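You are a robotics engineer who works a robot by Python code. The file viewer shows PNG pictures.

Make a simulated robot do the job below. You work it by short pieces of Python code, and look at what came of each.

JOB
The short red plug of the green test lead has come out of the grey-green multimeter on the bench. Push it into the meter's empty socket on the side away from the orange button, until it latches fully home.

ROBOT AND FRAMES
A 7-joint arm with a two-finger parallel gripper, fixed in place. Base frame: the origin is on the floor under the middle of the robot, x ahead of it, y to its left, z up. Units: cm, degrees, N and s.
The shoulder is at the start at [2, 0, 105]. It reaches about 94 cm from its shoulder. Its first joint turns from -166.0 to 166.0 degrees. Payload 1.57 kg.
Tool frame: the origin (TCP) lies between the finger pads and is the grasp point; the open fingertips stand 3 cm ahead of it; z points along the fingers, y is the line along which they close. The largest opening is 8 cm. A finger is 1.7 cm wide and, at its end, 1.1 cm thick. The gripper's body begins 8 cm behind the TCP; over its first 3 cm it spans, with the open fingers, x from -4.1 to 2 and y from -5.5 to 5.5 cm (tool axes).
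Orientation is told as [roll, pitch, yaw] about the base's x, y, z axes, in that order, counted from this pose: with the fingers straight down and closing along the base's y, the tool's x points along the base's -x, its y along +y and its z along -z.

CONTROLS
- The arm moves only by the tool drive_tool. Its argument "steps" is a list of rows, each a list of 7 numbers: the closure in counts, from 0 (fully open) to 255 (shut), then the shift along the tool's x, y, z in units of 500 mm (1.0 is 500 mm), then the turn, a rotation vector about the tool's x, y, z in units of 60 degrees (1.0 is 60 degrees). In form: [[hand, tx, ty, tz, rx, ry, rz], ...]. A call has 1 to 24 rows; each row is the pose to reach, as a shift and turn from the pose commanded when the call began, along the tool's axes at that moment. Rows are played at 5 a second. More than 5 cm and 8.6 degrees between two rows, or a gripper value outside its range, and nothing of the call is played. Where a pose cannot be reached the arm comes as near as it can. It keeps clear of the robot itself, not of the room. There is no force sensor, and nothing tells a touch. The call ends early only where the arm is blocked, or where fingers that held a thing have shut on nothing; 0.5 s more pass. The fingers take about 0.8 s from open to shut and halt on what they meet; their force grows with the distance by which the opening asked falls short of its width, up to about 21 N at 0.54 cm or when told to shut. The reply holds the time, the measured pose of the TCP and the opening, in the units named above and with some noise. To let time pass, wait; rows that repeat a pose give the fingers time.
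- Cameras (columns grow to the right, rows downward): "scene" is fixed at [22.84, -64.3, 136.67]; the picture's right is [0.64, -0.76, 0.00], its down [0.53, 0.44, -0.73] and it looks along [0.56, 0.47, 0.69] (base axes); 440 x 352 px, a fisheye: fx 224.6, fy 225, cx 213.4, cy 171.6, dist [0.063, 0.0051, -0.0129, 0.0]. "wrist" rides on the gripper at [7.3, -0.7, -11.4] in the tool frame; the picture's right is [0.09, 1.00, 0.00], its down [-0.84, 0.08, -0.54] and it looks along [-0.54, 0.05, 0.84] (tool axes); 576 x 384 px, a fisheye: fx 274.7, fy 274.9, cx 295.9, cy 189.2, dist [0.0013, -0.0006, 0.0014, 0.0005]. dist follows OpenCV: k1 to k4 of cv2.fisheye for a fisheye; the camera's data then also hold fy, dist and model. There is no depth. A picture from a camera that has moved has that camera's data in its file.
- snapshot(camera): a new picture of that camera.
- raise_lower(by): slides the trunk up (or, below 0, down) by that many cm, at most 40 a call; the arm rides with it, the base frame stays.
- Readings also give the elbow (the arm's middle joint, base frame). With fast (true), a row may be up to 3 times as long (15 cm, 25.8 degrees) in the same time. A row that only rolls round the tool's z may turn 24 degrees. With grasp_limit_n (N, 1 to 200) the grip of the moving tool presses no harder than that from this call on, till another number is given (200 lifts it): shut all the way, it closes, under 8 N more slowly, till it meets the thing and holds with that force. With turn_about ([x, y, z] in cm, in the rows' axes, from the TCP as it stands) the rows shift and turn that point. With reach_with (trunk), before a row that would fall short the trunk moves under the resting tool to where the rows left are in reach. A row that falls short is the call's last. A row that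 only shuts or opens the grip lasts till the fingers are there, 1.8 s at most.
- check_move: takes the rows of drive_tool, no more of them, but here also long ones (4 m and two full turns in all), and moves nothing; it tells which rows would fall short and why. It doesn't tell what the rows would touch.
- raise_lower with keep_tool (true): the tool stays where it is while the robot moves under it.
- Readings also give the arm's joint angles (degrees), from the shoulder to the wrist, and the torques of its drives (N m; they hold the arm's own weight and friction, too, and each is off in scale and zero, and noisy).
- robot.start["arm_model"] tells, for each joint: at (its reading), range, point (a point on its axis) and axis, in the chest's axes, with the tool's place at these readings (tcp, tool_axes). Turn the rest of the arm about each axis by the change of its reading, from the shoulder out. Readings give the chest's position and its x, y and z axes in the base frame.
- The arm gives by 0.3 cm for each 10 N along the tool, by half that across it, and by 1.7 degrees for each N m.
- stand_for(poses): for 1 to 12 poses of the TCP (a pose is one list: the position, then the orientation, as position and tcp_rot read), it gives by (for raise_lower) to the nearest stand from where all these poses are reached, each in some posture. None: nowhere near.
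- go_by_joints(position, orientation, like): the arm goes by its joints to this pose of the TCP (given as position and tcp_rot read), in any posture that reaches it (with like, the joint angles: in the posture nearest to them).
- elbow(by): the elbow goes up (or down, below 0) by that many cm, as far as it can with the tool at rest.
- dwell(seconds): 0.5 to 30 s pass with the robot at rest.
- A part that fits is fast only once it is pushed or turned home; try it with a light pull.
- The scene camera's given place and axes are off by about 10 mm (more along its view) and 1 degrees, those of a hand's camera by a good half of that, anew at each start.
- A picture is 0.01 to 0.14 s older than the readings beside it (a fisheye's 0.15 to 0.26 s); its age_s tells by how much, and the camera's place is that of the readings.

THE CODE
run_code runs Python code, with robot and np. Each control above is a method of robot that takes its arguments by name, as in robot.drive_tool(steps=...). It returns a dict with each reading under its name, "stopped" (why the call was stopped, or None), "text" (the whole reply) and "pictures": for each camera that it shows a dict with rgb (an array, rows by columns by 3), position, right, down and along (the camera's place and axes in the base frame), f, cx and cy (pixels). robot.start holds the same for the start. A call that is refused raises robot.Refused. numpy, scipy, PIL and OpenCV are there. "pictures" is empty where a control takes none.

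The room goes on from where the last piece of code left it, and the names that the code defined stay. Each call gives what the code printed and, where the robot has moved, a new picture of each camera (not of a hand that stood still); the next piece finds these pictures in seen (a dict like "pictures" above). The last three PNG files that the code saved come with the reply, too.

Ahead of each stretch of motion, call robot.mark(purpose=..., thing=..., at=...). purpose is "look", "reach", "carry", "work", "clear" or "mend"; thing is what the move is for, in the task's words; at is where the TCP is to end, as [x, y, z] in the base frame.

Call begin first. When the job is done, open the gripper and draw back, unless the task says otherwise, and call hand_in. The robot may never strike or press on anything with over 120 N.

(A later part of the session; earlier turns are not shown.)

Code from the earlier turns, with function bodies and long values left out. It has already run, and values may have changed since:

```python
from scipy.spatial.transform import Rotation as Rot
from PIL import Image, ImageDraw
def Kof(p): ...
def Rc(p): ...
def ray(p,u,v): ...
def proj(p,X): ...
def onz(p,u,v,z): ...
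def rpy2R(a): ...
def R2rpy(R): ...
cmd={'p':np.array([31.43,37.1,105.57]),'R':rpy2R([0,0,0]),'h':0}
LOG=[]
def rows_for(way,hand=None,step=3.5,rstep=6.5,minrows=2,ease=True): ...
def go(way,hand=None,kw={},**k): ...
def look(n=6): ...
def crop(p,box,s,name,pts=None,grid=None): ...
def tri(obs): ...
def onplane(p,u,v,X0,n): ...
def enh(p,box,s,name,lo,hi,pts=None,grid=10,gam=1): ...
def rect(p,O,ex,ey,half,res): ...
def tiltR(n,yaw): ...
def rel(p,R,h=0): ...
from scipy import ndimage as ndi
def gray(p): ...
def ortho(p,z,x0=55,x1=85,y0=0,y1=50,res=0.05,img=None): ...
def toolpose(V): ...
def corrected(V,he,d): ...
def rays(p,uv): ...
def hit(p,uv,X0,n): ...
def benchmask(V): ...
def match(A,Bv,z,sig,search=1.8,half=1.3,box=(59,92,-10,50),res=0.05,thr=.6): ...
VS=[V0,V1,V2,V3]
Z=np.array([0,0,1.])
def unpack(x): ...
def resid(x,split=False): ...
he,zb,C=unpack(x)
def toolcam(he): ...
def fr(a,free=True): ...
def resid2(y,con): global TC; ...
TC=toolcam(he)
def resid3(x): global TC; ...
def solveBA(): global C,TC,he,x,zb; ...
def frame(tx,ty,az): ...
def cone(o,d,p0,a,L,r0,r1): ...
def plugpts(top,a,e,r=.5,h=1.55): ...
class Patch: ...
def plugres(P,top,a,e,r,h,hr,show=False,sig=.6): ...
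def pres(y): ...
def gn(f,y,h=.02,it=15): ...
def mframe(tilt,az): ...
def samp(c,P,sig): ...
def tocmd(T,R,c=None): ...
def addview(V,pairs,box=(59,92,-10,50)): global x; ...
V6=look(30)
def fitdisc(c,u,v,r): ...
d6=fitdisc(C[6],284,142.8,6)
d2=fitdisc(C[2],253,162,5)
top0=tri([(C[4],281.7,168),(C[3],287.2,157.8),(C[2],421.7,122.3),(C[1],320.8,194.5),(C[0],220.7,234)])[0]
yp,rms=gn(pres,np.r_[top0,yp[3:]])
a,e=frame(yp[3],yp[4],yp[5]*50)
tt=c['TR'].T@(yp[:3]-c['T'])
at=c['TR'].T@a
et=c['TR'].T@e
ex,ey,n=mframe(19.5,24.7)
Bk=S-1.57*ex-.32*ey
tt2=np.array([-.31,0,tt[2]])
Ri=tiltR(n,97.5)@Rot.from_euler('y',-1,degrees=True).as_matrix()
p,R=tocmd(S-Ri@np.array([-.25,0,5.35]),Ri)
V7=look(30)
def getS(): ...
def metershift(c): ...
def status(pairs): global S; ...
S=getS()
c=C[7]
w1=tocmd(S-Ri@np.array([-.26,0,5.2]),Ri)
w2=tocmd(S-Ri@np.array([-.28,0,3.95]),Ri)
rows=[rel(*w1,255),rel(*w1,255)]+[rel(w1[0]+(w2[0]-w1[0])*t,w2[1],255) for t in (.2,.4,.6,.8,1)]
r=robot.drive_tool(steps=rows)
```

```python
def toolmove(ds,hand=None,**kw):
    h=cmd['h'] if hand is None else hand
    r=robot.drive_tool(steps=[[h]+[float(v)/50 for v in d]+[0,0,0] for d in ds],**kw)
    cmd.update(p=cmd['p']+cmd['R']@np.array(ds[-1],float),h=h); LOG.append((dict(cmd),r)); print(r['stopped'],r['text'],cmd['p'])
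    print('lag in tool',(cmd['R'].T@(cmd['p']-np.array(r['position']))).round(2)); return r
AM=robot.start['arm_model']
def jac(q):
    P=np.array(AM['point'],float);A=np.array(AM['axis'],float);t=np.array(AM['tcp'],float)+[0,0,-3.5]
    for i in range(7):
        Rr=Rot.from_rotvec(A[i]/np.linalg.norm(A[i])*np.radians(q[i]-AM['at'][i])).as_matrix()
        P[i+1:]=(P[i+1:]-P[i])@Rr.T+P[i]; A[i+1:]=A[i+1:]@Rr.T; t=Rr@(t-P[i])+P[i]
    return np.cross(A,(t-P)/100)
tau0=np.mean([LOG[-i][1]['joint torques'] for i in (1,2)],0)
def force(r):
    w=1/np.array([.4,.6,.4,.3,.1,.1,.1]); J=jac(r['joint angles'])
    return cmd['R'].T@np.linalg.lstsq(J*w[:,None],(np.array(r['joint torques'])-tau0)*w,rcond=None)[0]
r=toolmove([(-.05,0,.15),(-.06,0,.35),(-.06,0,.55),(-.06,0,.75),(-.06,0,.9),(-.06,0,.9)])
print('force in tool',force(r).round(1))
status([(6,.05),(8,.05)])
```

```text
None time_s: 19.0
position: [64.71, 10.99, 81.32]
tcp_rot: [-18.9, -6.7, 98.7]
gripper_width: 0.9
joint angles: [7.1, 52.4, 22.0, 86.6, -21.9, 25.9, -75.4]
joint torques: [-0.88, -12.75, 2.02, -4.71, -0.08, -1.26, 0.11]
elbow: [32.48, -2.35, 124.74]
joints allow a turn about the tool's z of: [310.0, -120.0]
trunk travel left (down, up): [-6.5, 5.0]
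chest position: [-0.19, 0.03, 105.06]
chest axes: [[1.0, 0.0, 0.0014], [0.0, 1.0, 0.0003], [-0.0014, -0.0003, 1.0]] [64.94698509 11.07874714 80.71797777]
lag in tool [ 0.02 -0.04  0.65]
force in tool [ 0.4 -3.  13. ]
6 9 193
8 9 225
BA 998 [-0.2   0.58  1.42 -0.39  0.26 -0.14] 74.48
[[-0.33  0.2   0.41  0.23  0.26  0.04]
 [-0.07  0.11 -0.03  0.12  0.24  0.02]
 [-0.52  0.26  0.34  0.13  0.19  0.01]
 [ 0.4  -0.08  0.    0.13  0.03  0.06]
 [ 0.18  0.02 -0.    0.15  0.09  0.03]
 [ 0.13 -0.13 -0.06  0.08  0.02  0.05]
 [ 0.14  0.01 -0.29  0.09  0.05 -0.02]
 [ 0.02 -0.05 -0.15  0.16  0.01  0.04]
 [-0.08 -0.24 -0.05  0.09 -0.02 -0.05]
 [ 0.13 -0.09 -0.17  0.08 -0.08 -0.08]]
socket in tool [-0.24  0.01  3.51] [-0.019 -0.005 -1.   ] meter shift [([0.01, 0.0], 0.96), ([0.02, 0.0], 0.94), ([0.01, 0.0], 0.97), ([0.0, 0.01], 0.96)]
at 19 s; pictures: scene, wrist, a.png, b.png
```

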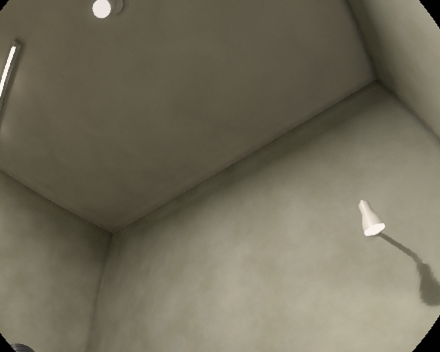

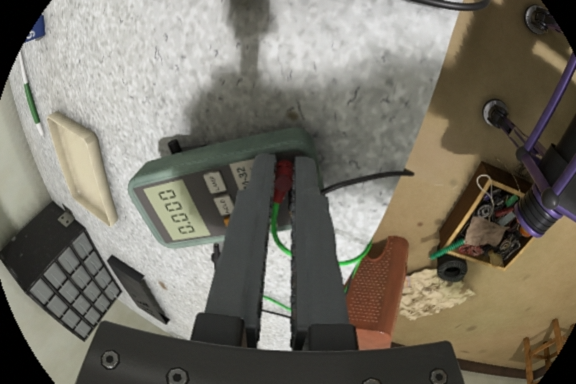

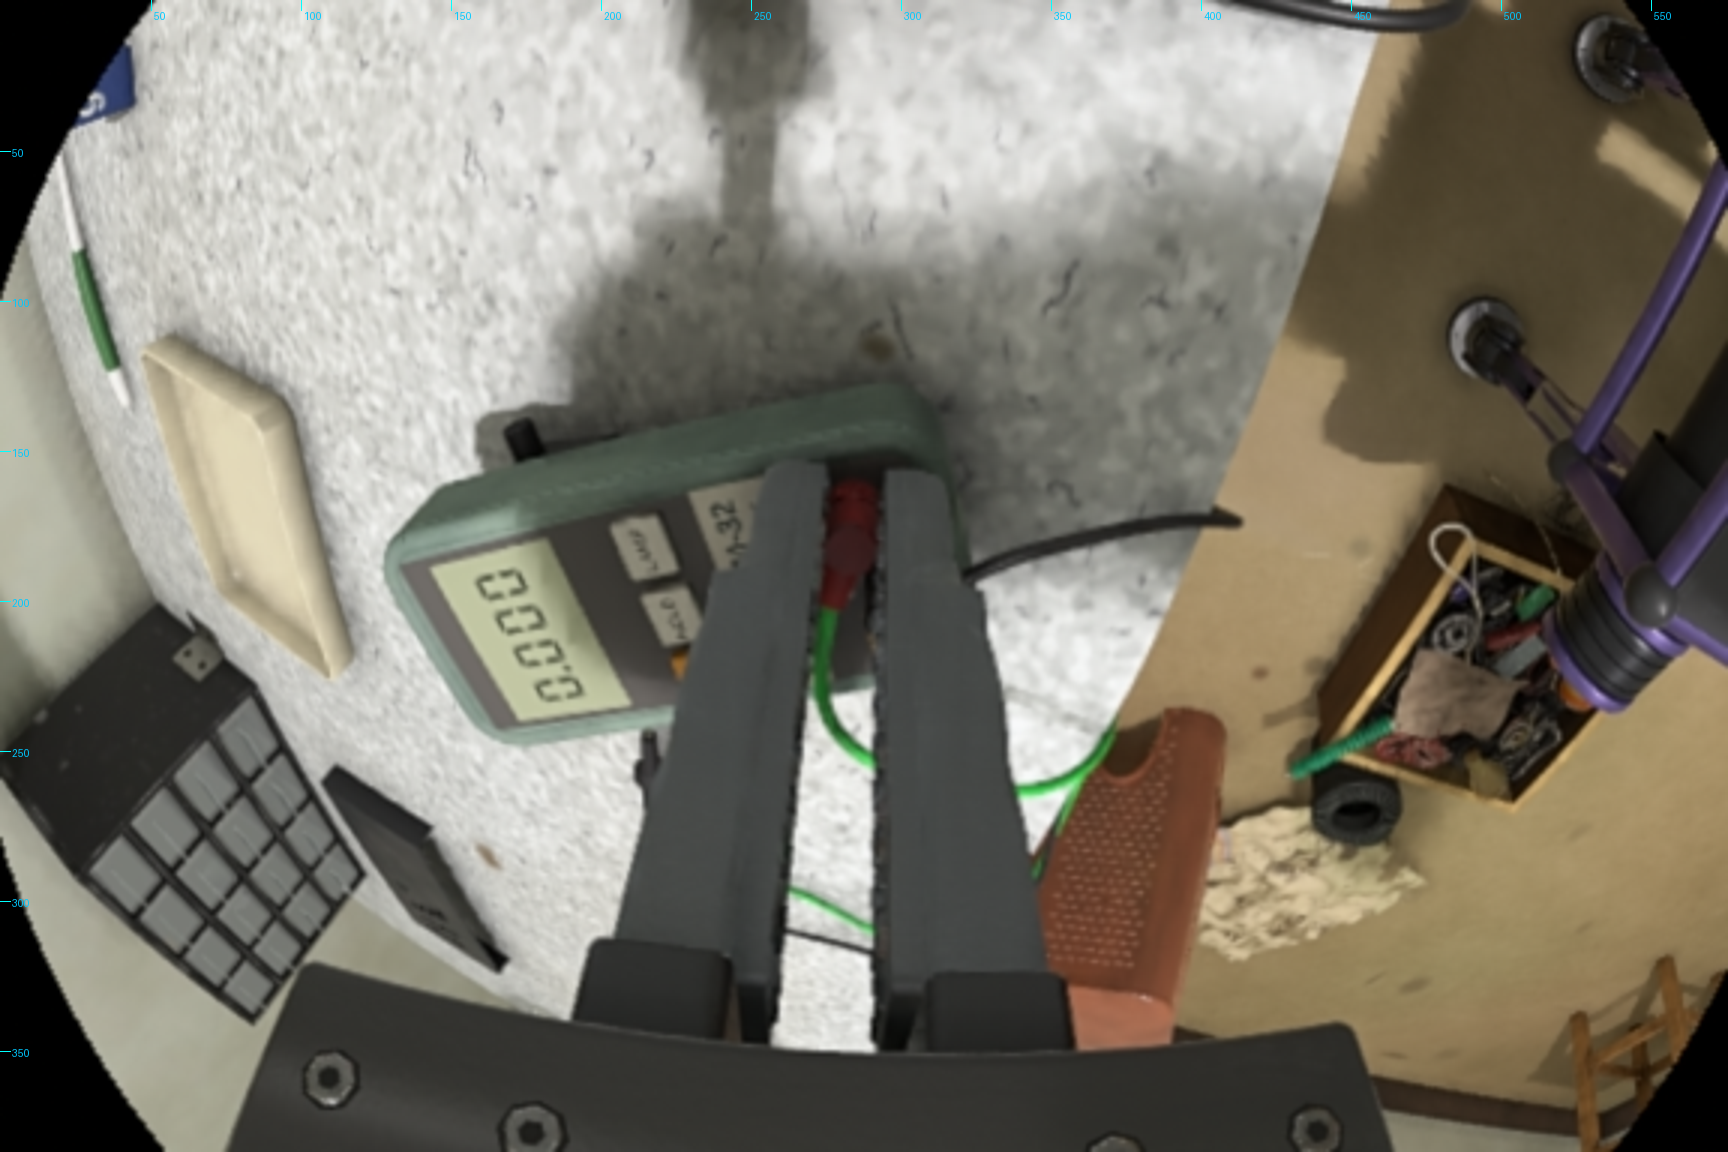

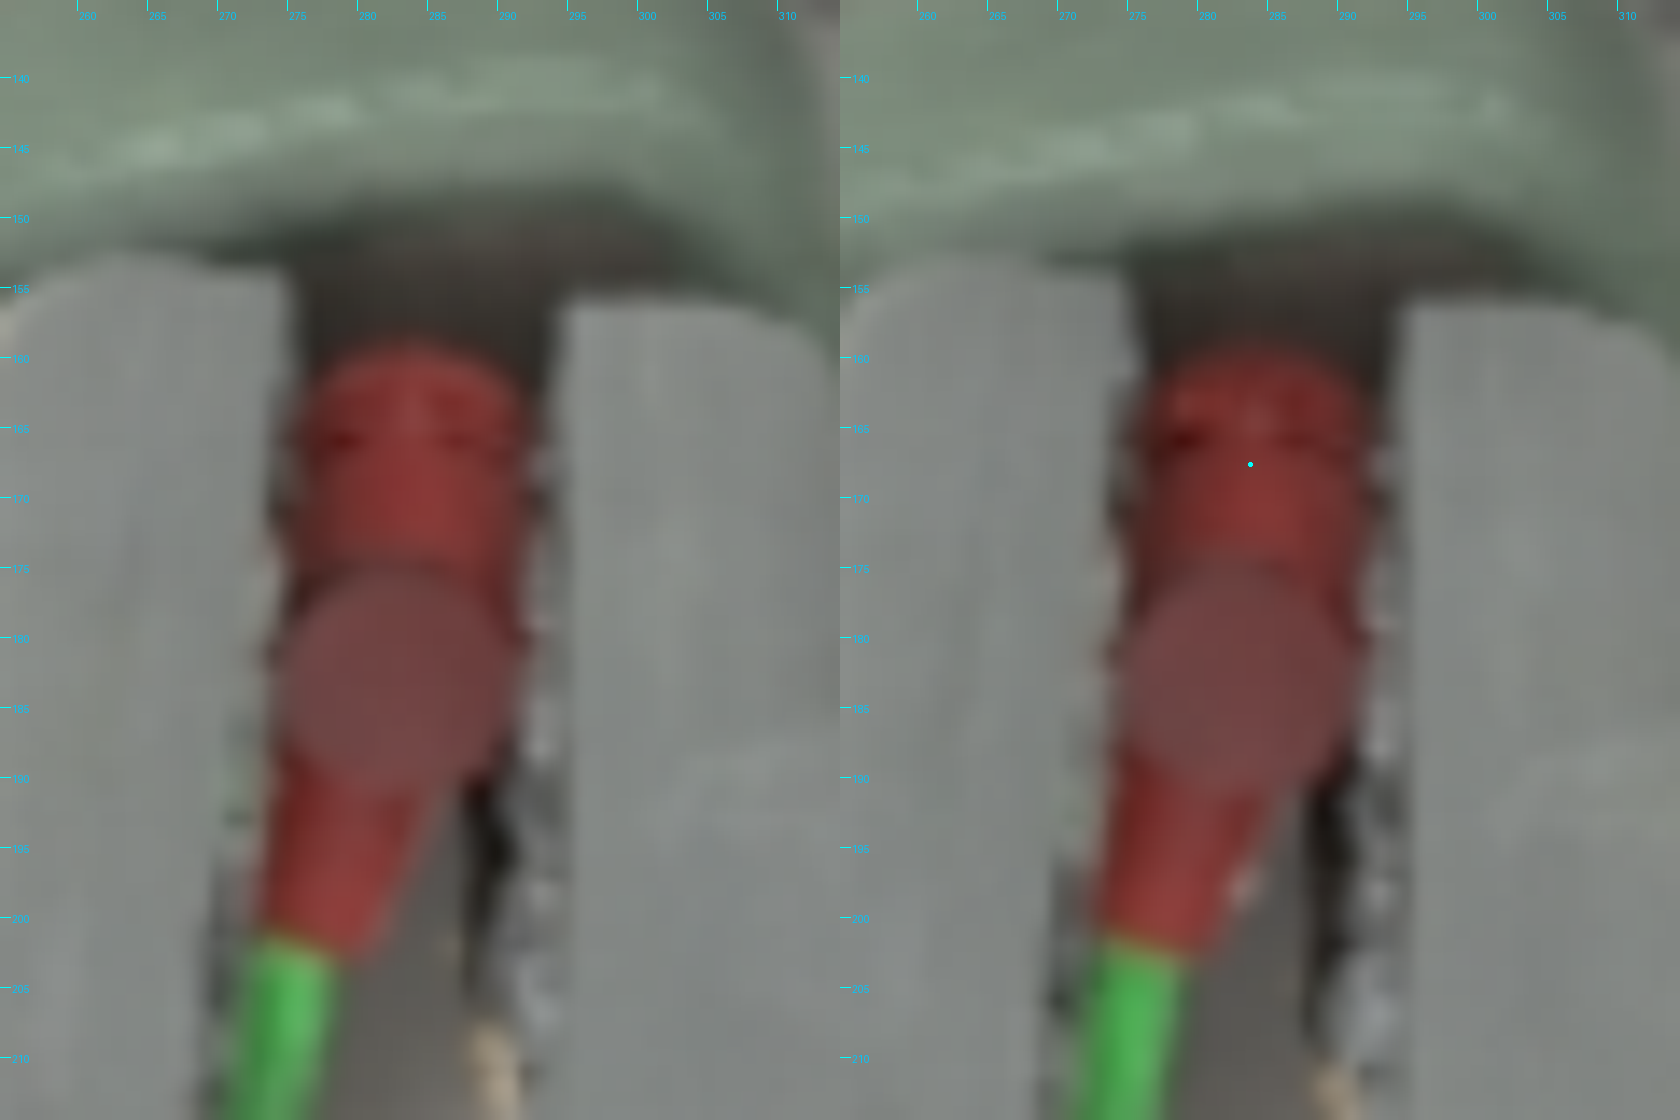

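```python
r=toolmove([(0,0,.15),(0,0,.3),(0,0,.42),(0,0,.42)])
print('force in tool',force(r).round(1))
status([(6,.05),(9,.05)])
```

```text
None time_s: 19.9
position: [64.76, 11.01, 81.32]
tcp_rot: [-19.0, -6.7, 98.6]
gripper_width: 0.9
joint angles: [7.0, 52.5, 21.9, 86.3, -21.9, 26.0, -75.4]
joint torques: [-1.61, -9.69, 1.77, -4.73, 0.02, -1.55, 0.09]
elbow: [32.49, -2.33, 124.14]
joints allow a turn about the tool's z of: [310.0, -120.0]
trunk travel left (down, up): [-6.5, 5.0]
chest position: [-0.23, 0.02, 105.05]
chest axes: [[1.0, 0.0, 0.0019], [0.0, 1.0, 0.0004], [-0.0019, -0.0004, 1.0]] [65.07381167 11.14599719 80.32327225]
lag in tool [0.03 0.01 1.05]
force in tool [ 0.1 -4.4 19.2]
6 10 195
9 10 228
BA 1070 [-0.2   0.58  1.42 -0.38  0.25 -0.14] 74.5
[[-0.34  0.2   0.42  0.23  0.26  0.05]
 [-0.08  0.12 -0.02  0.12  0.25  0.02]
 [-0.53  0.27  0.36  0.13  0.19  0.01]
 [ 0.38 -0.08  0.02  0.13  0.03  0.07]
 [ 0.17  0.03  0.01  0.14  0.1   0.04]
 [ 0.12 -0.12 -0.04  0.08  0.02  0.05]
 [ 0.13  0.02 -0.28  0.08  0.05 -0.02]
 [ 0.01 -0.04 -0.13  0.15  0.01  0.04]
 [-0.09 -0.23 -0.04  0.09 -0.02 -0.05]
 [ 0.11 -0.08 -0.15  0.08 -0.08 -0.08]
 [ 0.11 -0.08 -0.15  0.09 -0.03 -0.06]]
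socket in tool [-0.23  0.05  3.48] [-0.018 -0.004 -1.   ] meter shift [([0.03, 0.04], 0.96), ([0.03, 0.04], 0.94), ([0.03, 0.03], 0.97), ([0.02, 0.04], 0.96)]
at 20 s; pictures: scene, wrist, a.png, b.png
```

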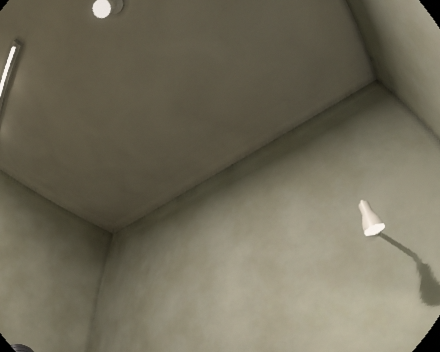

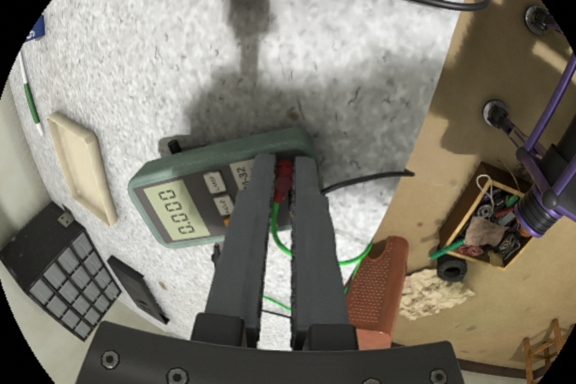

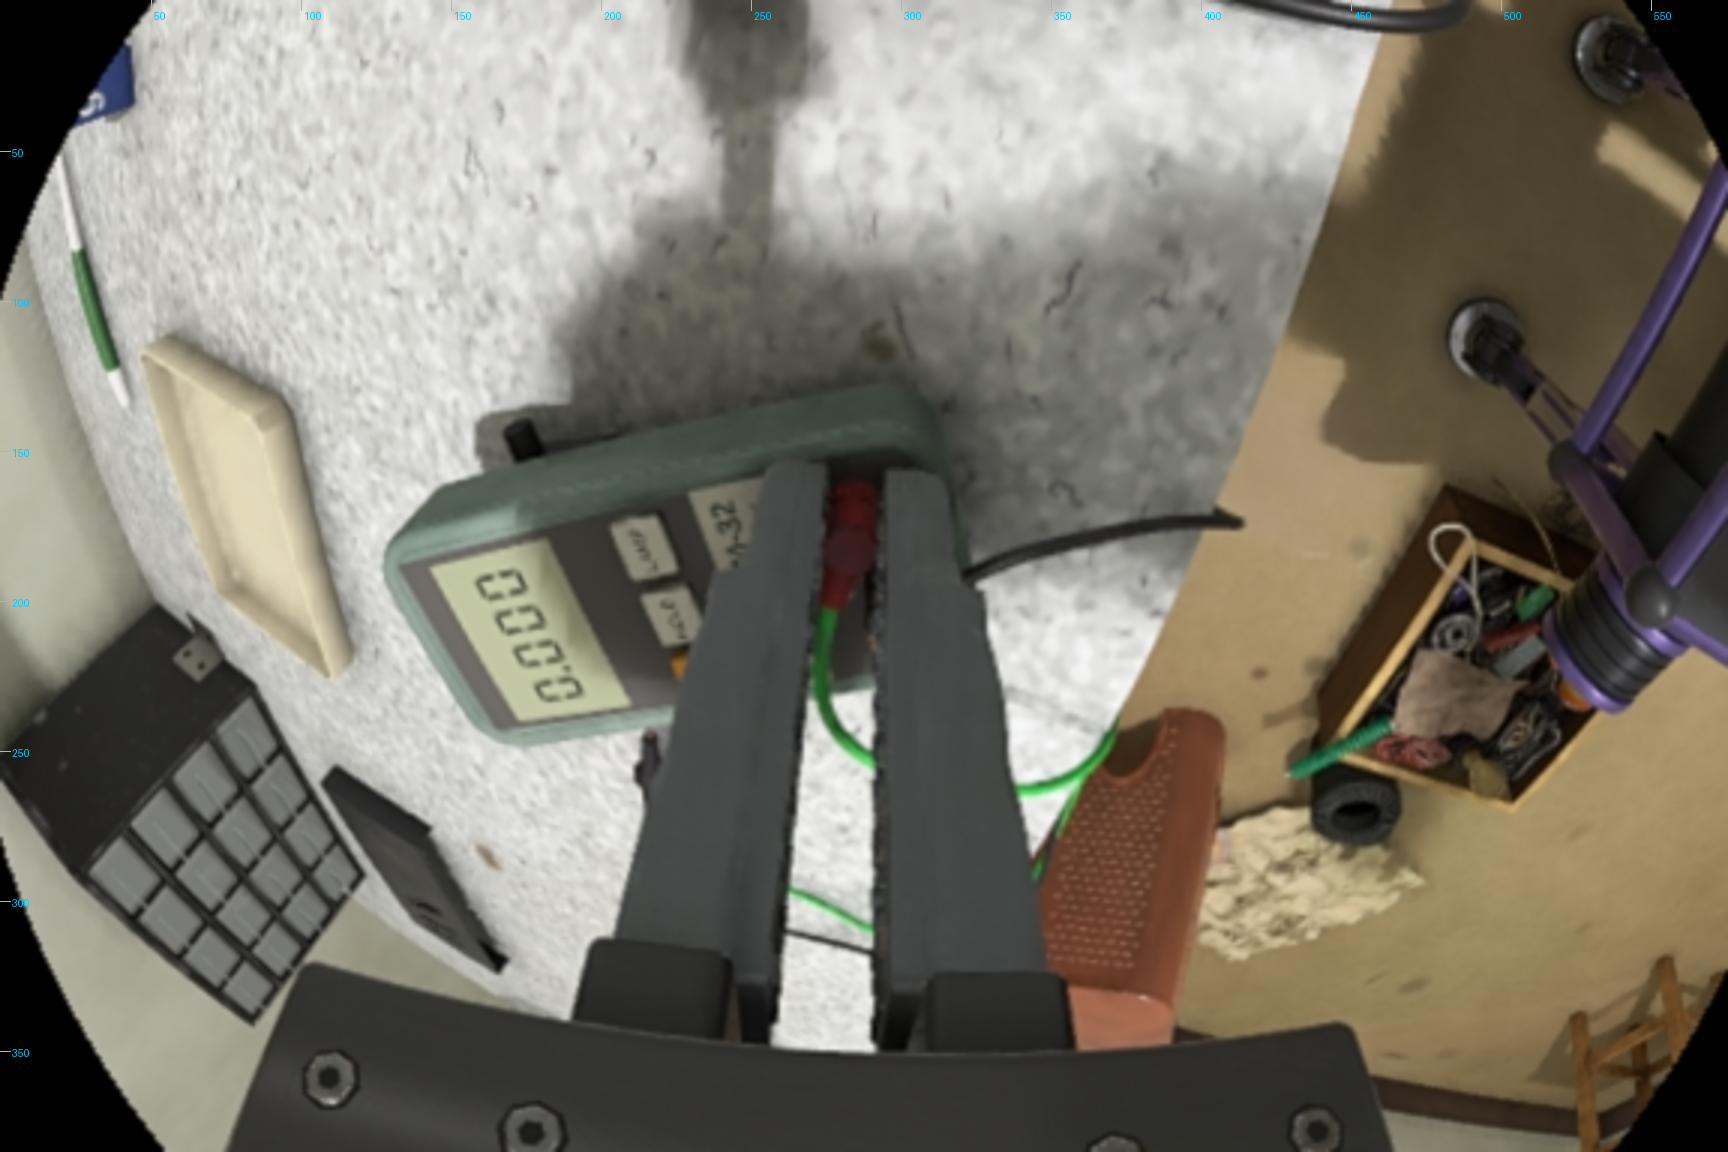

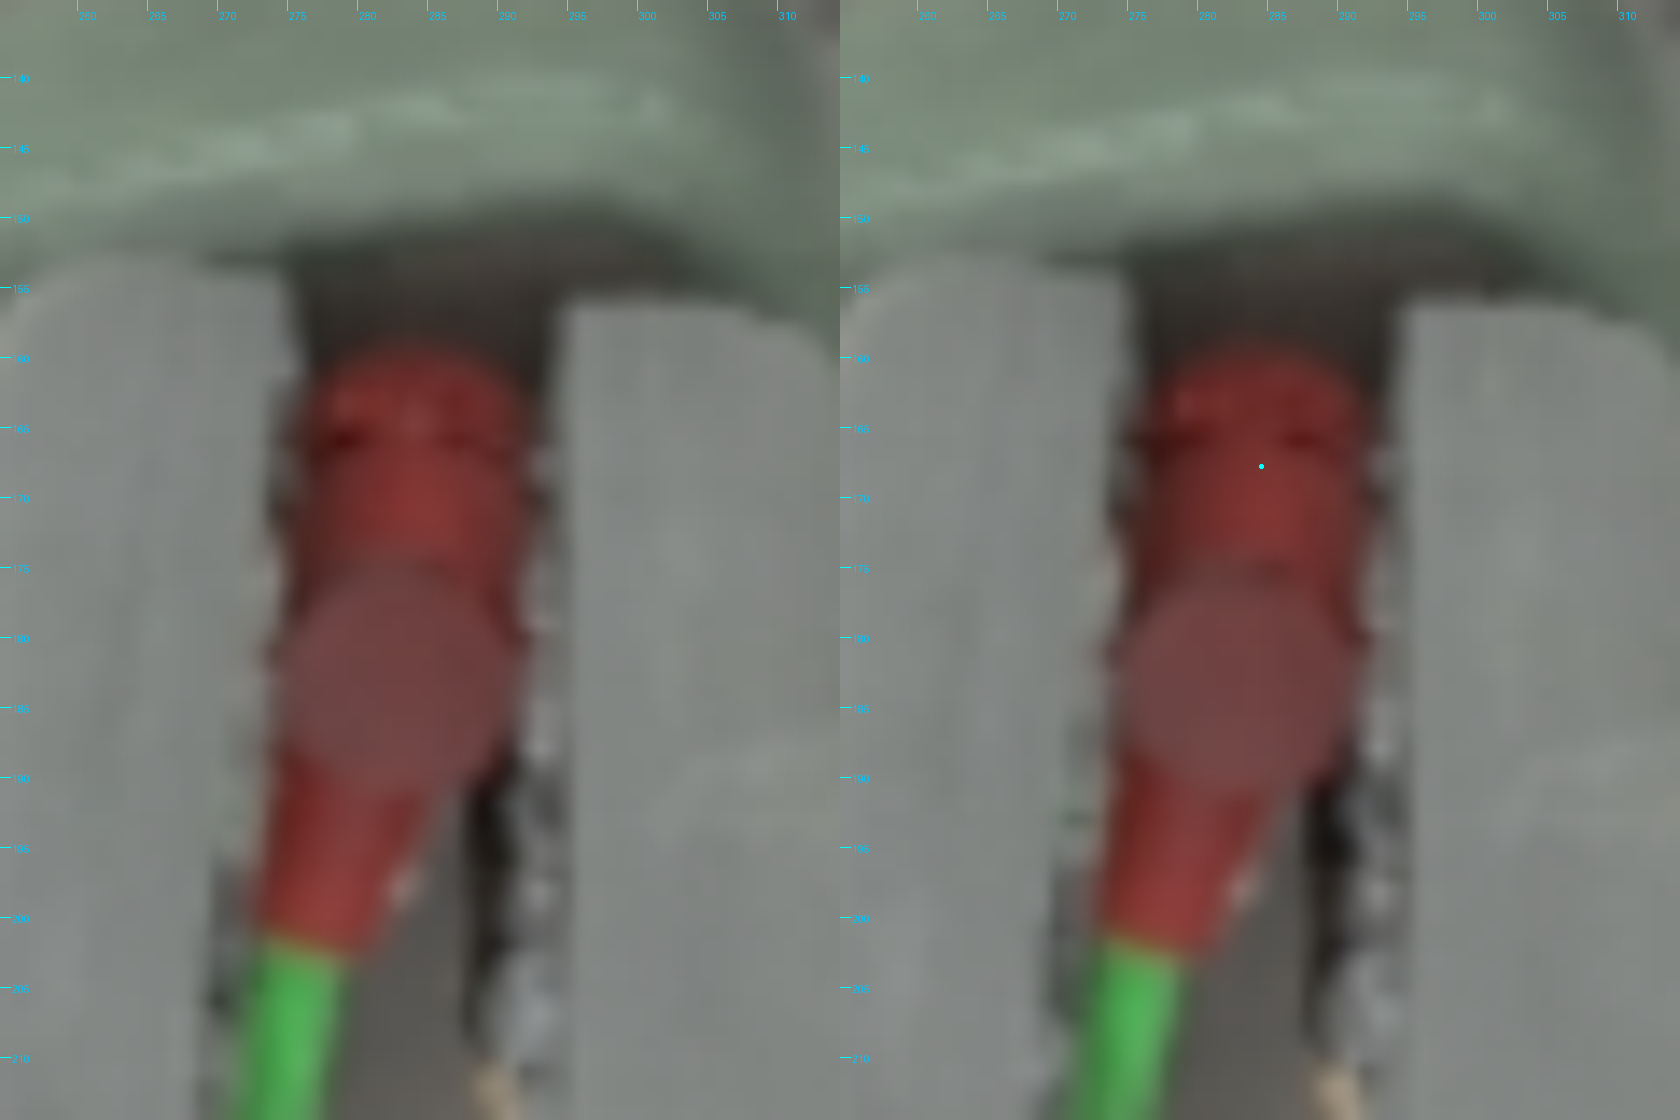

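```python
def meterpose(c):
    """rigid move of the meter (about the socket) against view 6; returns socket in tool"""
    S=getS(); Ps=[];refs=[];shp=[]
    hp=lambda a,s:(lambda b:(b/b.std()).ravel())(ndi.gaussian_filter(a.reshape(s),1)-ndi.gaussian_filter(a.reshape(s),7))
    for cx_,cy_,hw,hh,z in ((.62,2.4,.5,.75,0),(0,4.3,.9,.8,.33),(-1.7,4.5,.8,.6,.33),(-.3,7.9,1.2,1.9,0),(-2.8,7.9,1.2,1.9,0)):
        gx,gy=np.meshgrid(np.arange(-hw,hw,.04),np.arange(-hh,hh,.04)); P=(cx_+gx.reshape(-1,1))*ex+(cy_+gy.reshape(-1,1))*ey+z*n
        Ps.append(P); shp.append(gx.shape); refs.append(hp(samp(C[8],S+P,0),gx.shape))
    G=ndi.spline_filter(np.log(gray(c)+5))
    def f(y):
        Rr=Rot.from_rotvec(y[3:]/8).as_matrix(); o=[]
        for P,s,ref in zip(Ps,shp,refs):
            uv=proj(c,S+y[:3]+P@Rr.T); o.append(hp(ndi.map_coordinates(G,[uv[:,1],uv[:,0]],prefilter=False),s)-ref)
        return np.concatenate(o)
    y,rms=min((gn(f,np.r_[n*k,0,0,0],h=.01,it=25) for k in (0,.3)),key=lambda t:t[1])
    print('meter moved (ex,ey,n)',np.array([y[:3]@v for v in(ex,ey,n)]).round(2),'turn',np.degrees(y[3:]/8).round(1),'rms',round(rms,2),'socket now in tool',(c['TR'].T@(S+y[:3]-c['T'])).round(2)); return y
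robot.mark(purpose='work',thing='light pull on the short red plug to check the latch',at=[float(v) for v in cmd['p']+1.2*n])
r=toolmove([(0,0,-.35),(0,0,-.7),(0,0,-.95),(0,0,-1.1),(0,0,-1.2)])
print('force in tool',force(r).round(1))
status([(6,.05),(10,.05)])
for c in C[9:]: meterpose(c)
```

```text
None time_s: 21.3
position: [64.73, 11.09, 81.58]
tcp_rot: [-19.0, -6.7, 98.7]
gripper_width: 0.9
joint angles: [7.1, 51.9, 22.0, 87.0, -21.9, 25.9, -75.3]
joint torques: [-0.06, -19.39, 2.95, -6.66, 0.12, -0.65, 0.06]
elbow: [32.63, -2.42, 124.46]
joints allow a turn about the tool's z of: [310.0, -120.0]
trunk travel left (down, up): [-6.5, 5.0]
chest position: [0.02, -0.13, 104.98]
chest axes: [[1.0, 0.0, -0.0001], [0.0, 1.0, 0.0], [0.0001, 0.0, 1.0]] [64.71145002 10.95385418 81.45100231]
lag in tool [0.15 0.07 0.09]
force in tool [ 0.1 -0.8 -3.2]
6 11 197
10 11 229
BA 1250 [-0.19  0.58  1.43 -0.39  0.25 -0.14] 74.53
[[-0.34  0.2   0.44  0.23  0.27  0.05]
 [-0.08  0.13  0.01  0.12  0.25  0.03]
 [-0.53  0.28  0.39  0.13  0.2   0.02]
 [ 0.37 -0.07  0.05  0.12  0.03  0.07]
 [ 0.16  0.03  0.04  0.13  0.09  0.04]
 [ 0.11 -0.11 -0.01  0.07  0.02  0.05]
 [ 0.12  0.04 -0.25  0.08  0.05 -0.02]
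 [ 0.   -0.03 -0.1   0.15  0.01  0.04]
 [-0.1  -0.21 -0.    0.08 -0.02 -0.05]
 [ 0.11 -0.07 -0.12  0.07 -0.09 -0.07]
 [ 0.11 -0.07 -0.12  0.08 -0.04 -0.06]
 [ 0.06 -0.12 -0.33  0.11  0.1  -0.03]]
socket in tool [-0.26 -0.05  3.54] [-0.018 -0.002 -1.   ] meter shift [([0.01, -0.05], 0.96), ([0.02, -0.05], 0.94), ([0.02, -0.05], 0.97), ([0.01, -0.05], 0.96)]
meter moved (ex,ey,n) [ 0.01  0.01 -0.02] turn [0.1 0.  0.1] rms 0.17 socket now in tool [-0.23 -0.01  3.52]
meter moved (ex,ey,n) [ 0.01  0.05 -0.04] turn [0.2 0.1 0.1] rms 0.18 socket now in tool [-0.23 -0.01  3.52]
meter moved (ex,ey,n) [ 0.03 -0.05  0.03] turn [0.1 0.3 0.1] rms 0.17 socket now in tool [-0.22 -0.01  3.5 ]
at 21 s; pictures: scene, wrist, a.png, b.png
```

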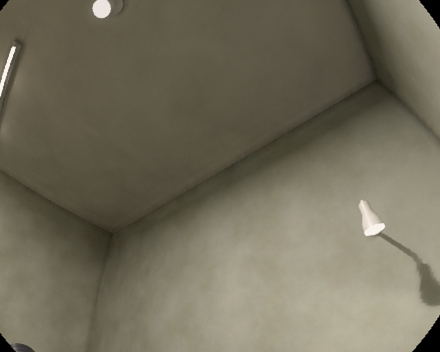

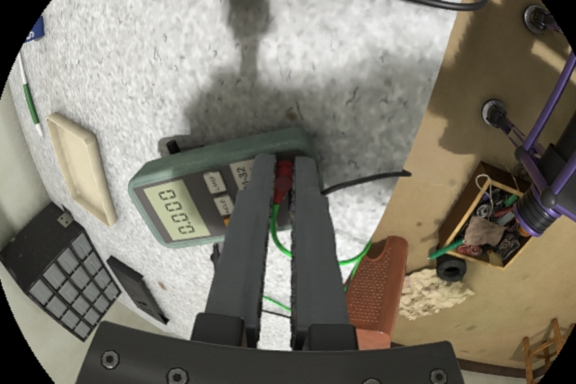

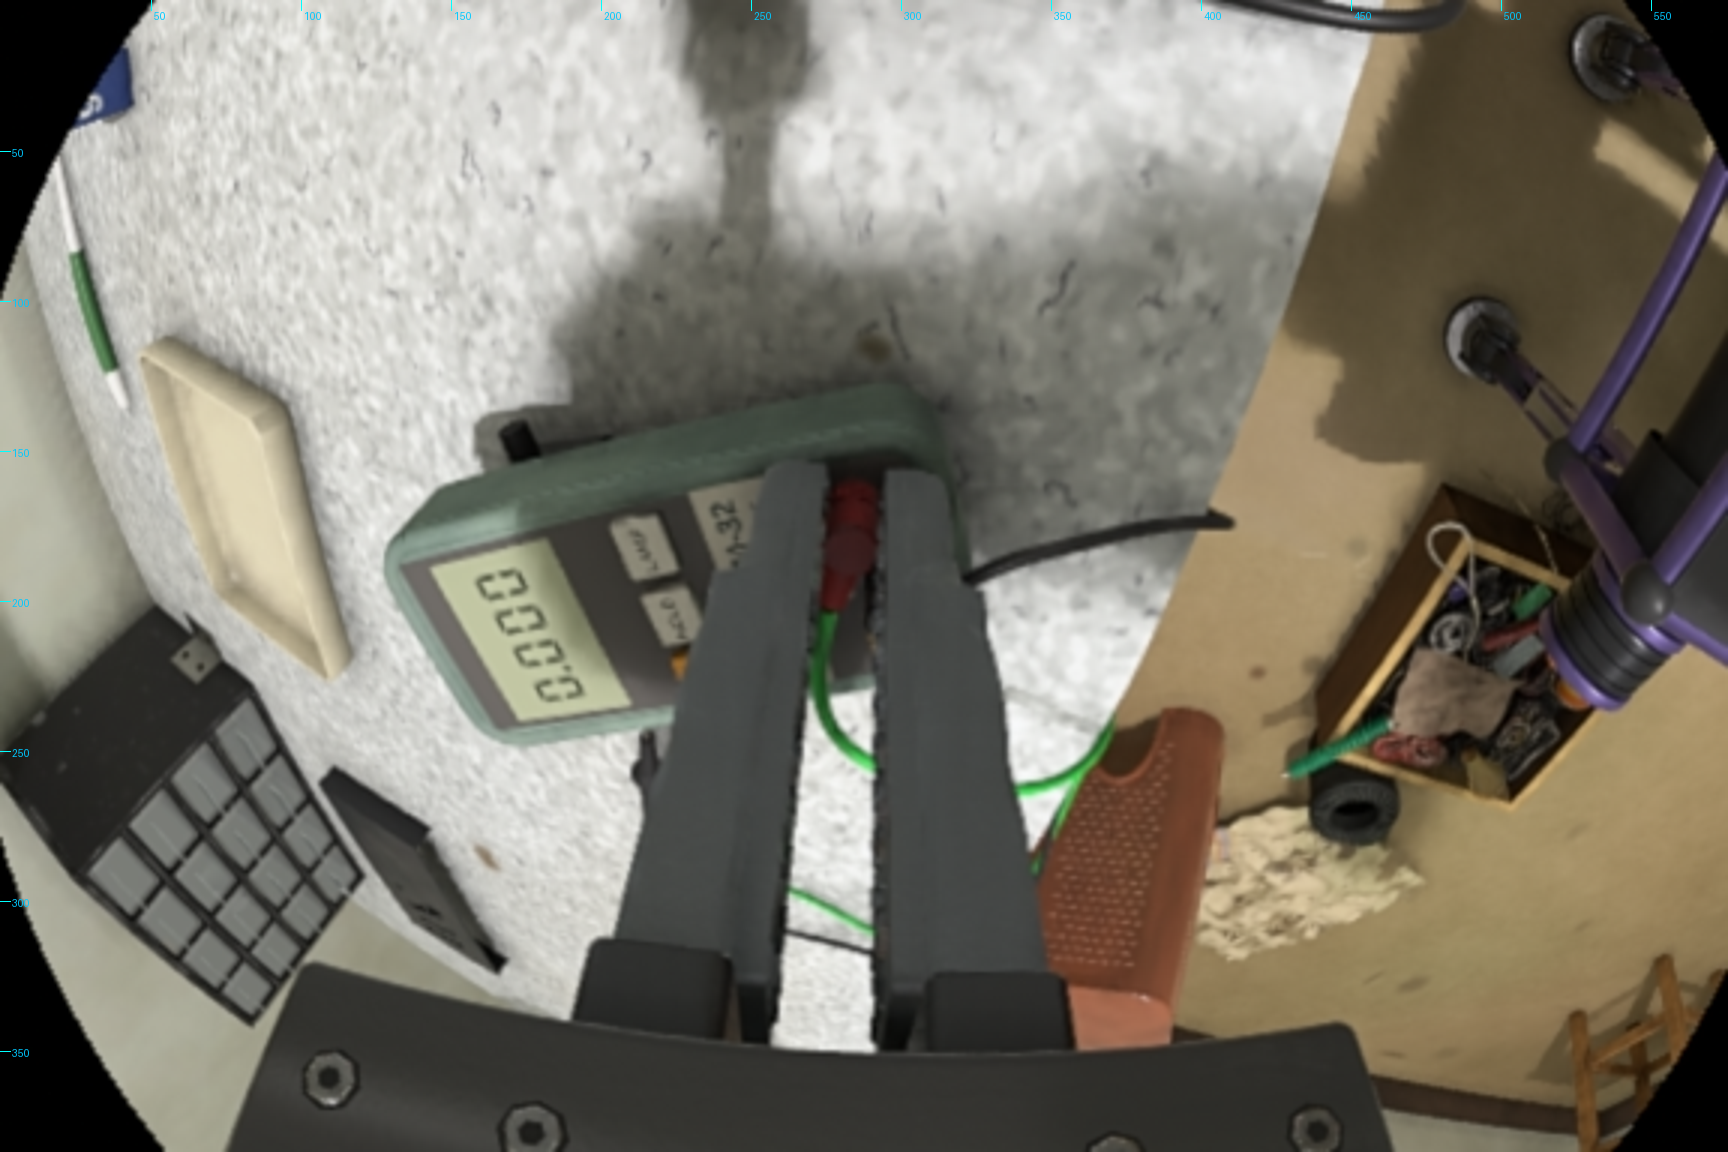

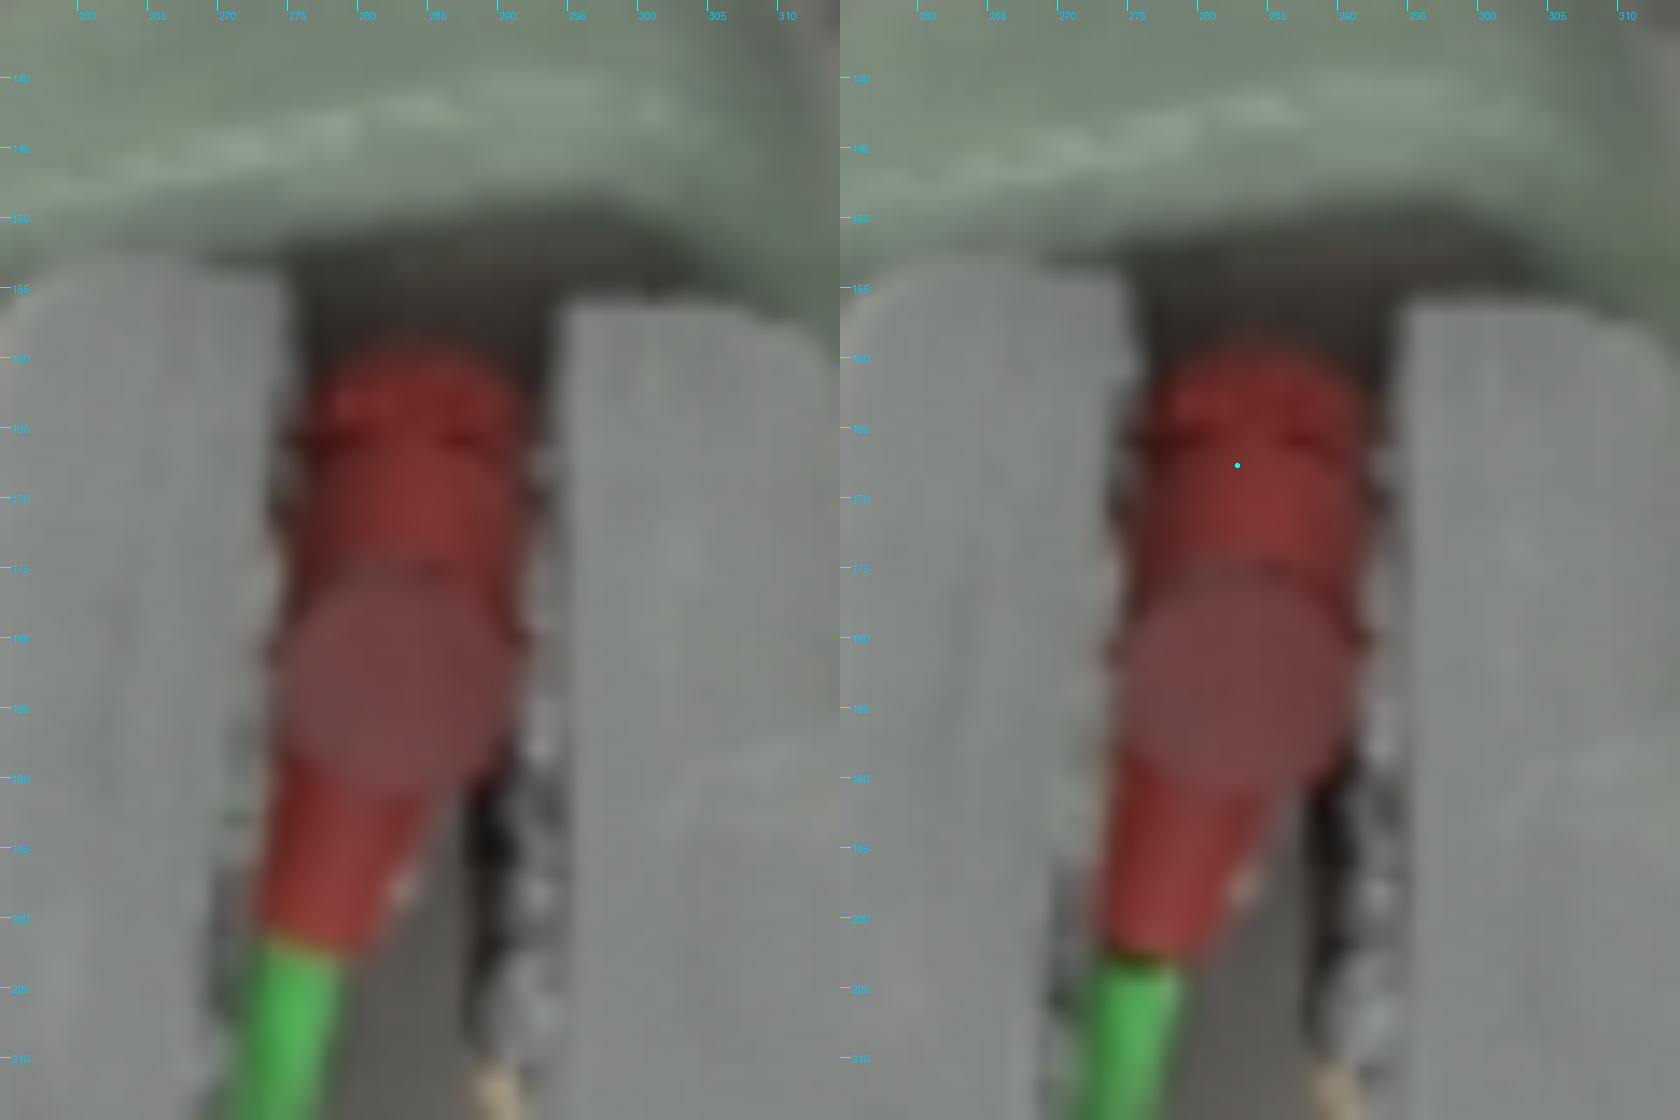

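```python
r=toolmove([(0,0,-.13),(0,0,-.25)])
print('force in tool',force(r).round(1))
status([(6,.05),(11,.05)])
for c in C[10:]: ym=meterpose(c)
```

```text
None time_s: 21.9
position: [64.65, 10.89, 81.66]
tcp_rot: [-19.0, -6.7, 98.7]
gripper_width: 0.9
joint angles: [7.3, 51.6, 22.1, 87.3, -21.9, 25.9, -75.3]
joint torques: [-0.45, -18.44, 3.57, -7.29, 0.19, -0.61, 0.04]
elbow: [32.25, -2.47, 124.91]
joints allow a turn about the tool's z of: [310.0, -120.0]
trunk travel left (down, up): [-6.5, 5.0]
chest position: [0.02, -0.13, 104.99]
chest axes: [[1.0, 0.0, -0.0001], [0.0, 1.0, 0.0], [0.0001, 0.0, 1.0]] [64.63595801 10.91382439 81.68594608]
lag in tool [-0.03  0.   -0.02]
force in tool [-0.4 -0.9 -3.1]
6 12 191
11 12 230
BA 1415 [-0.19  0.58  1.43 -0.39  0.24 -0.14] 74.56
[[-0.34  0.2   0.46  0.23  0.27  0.06]
 [-0.09  0.13  0.03  0.11  0.26  0.03]
 [-0.54  0.28  0.41  0.12  0.21  0.02]
 [ 0.36 -0.06  0.07  0.11  0.02  0.08]
 [ 0.15  0.04  0.07  0.13  0.09  0.04]
 [ 0.1  -0.11  0.02  0.06  0.02  0.06]
 [ 0.11  0.04 -0.22  0.07  0.05 -0.01]
 [-0.01 -0.02 -0.07  0.14  0.01  0.04]
 [-0.11 -0.21  0.02  0.07 -0.02 -0.05]
 [ 0.1  -0.06 -0.09  0.07 -0.09 -0.07]
 [ 0.1  -0.06 -0.09  0.07 -0.04 -0.06]
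 [ 0.05 -0.11 -0.3   0.11  0.1  -0.02]
 [ 0.11 -0.06 -0.3   0.07  0.07 -0.04]]
socket in tool [-0.25 -0.03  3.71] [-0.017 -0.004 -1.   ] meter shift [([-0.08, 0.04], 0.96), ([-0.1, 0.06], 0.94), ([-0.1, 0.1], 0.96), ([-0.14, 0.11], 0.95)]
meter moved (ex,ey,n) [ 0.01  0.05 -0.04] turn [0.2 0.1 0.1] rms 0.18 socket now in tool [-0.23 -0.01  3.52]
meter moved (ex,ey,n) [ 0.03 -0.05  0.03] turn [0.1 0.3 0.1] rms 0.17 socket now in tool [-0.22 -0.01  3.5 ]
meter moved (ex,ey,n) [ 0.02 -0.03  0.2 ] turn [0.1 0.2 0.1] rms 0.17 socket now in tool [-0.23 -0.    3.51]
at 22 s; pictures: scene, wrist, a.png, b.png
```

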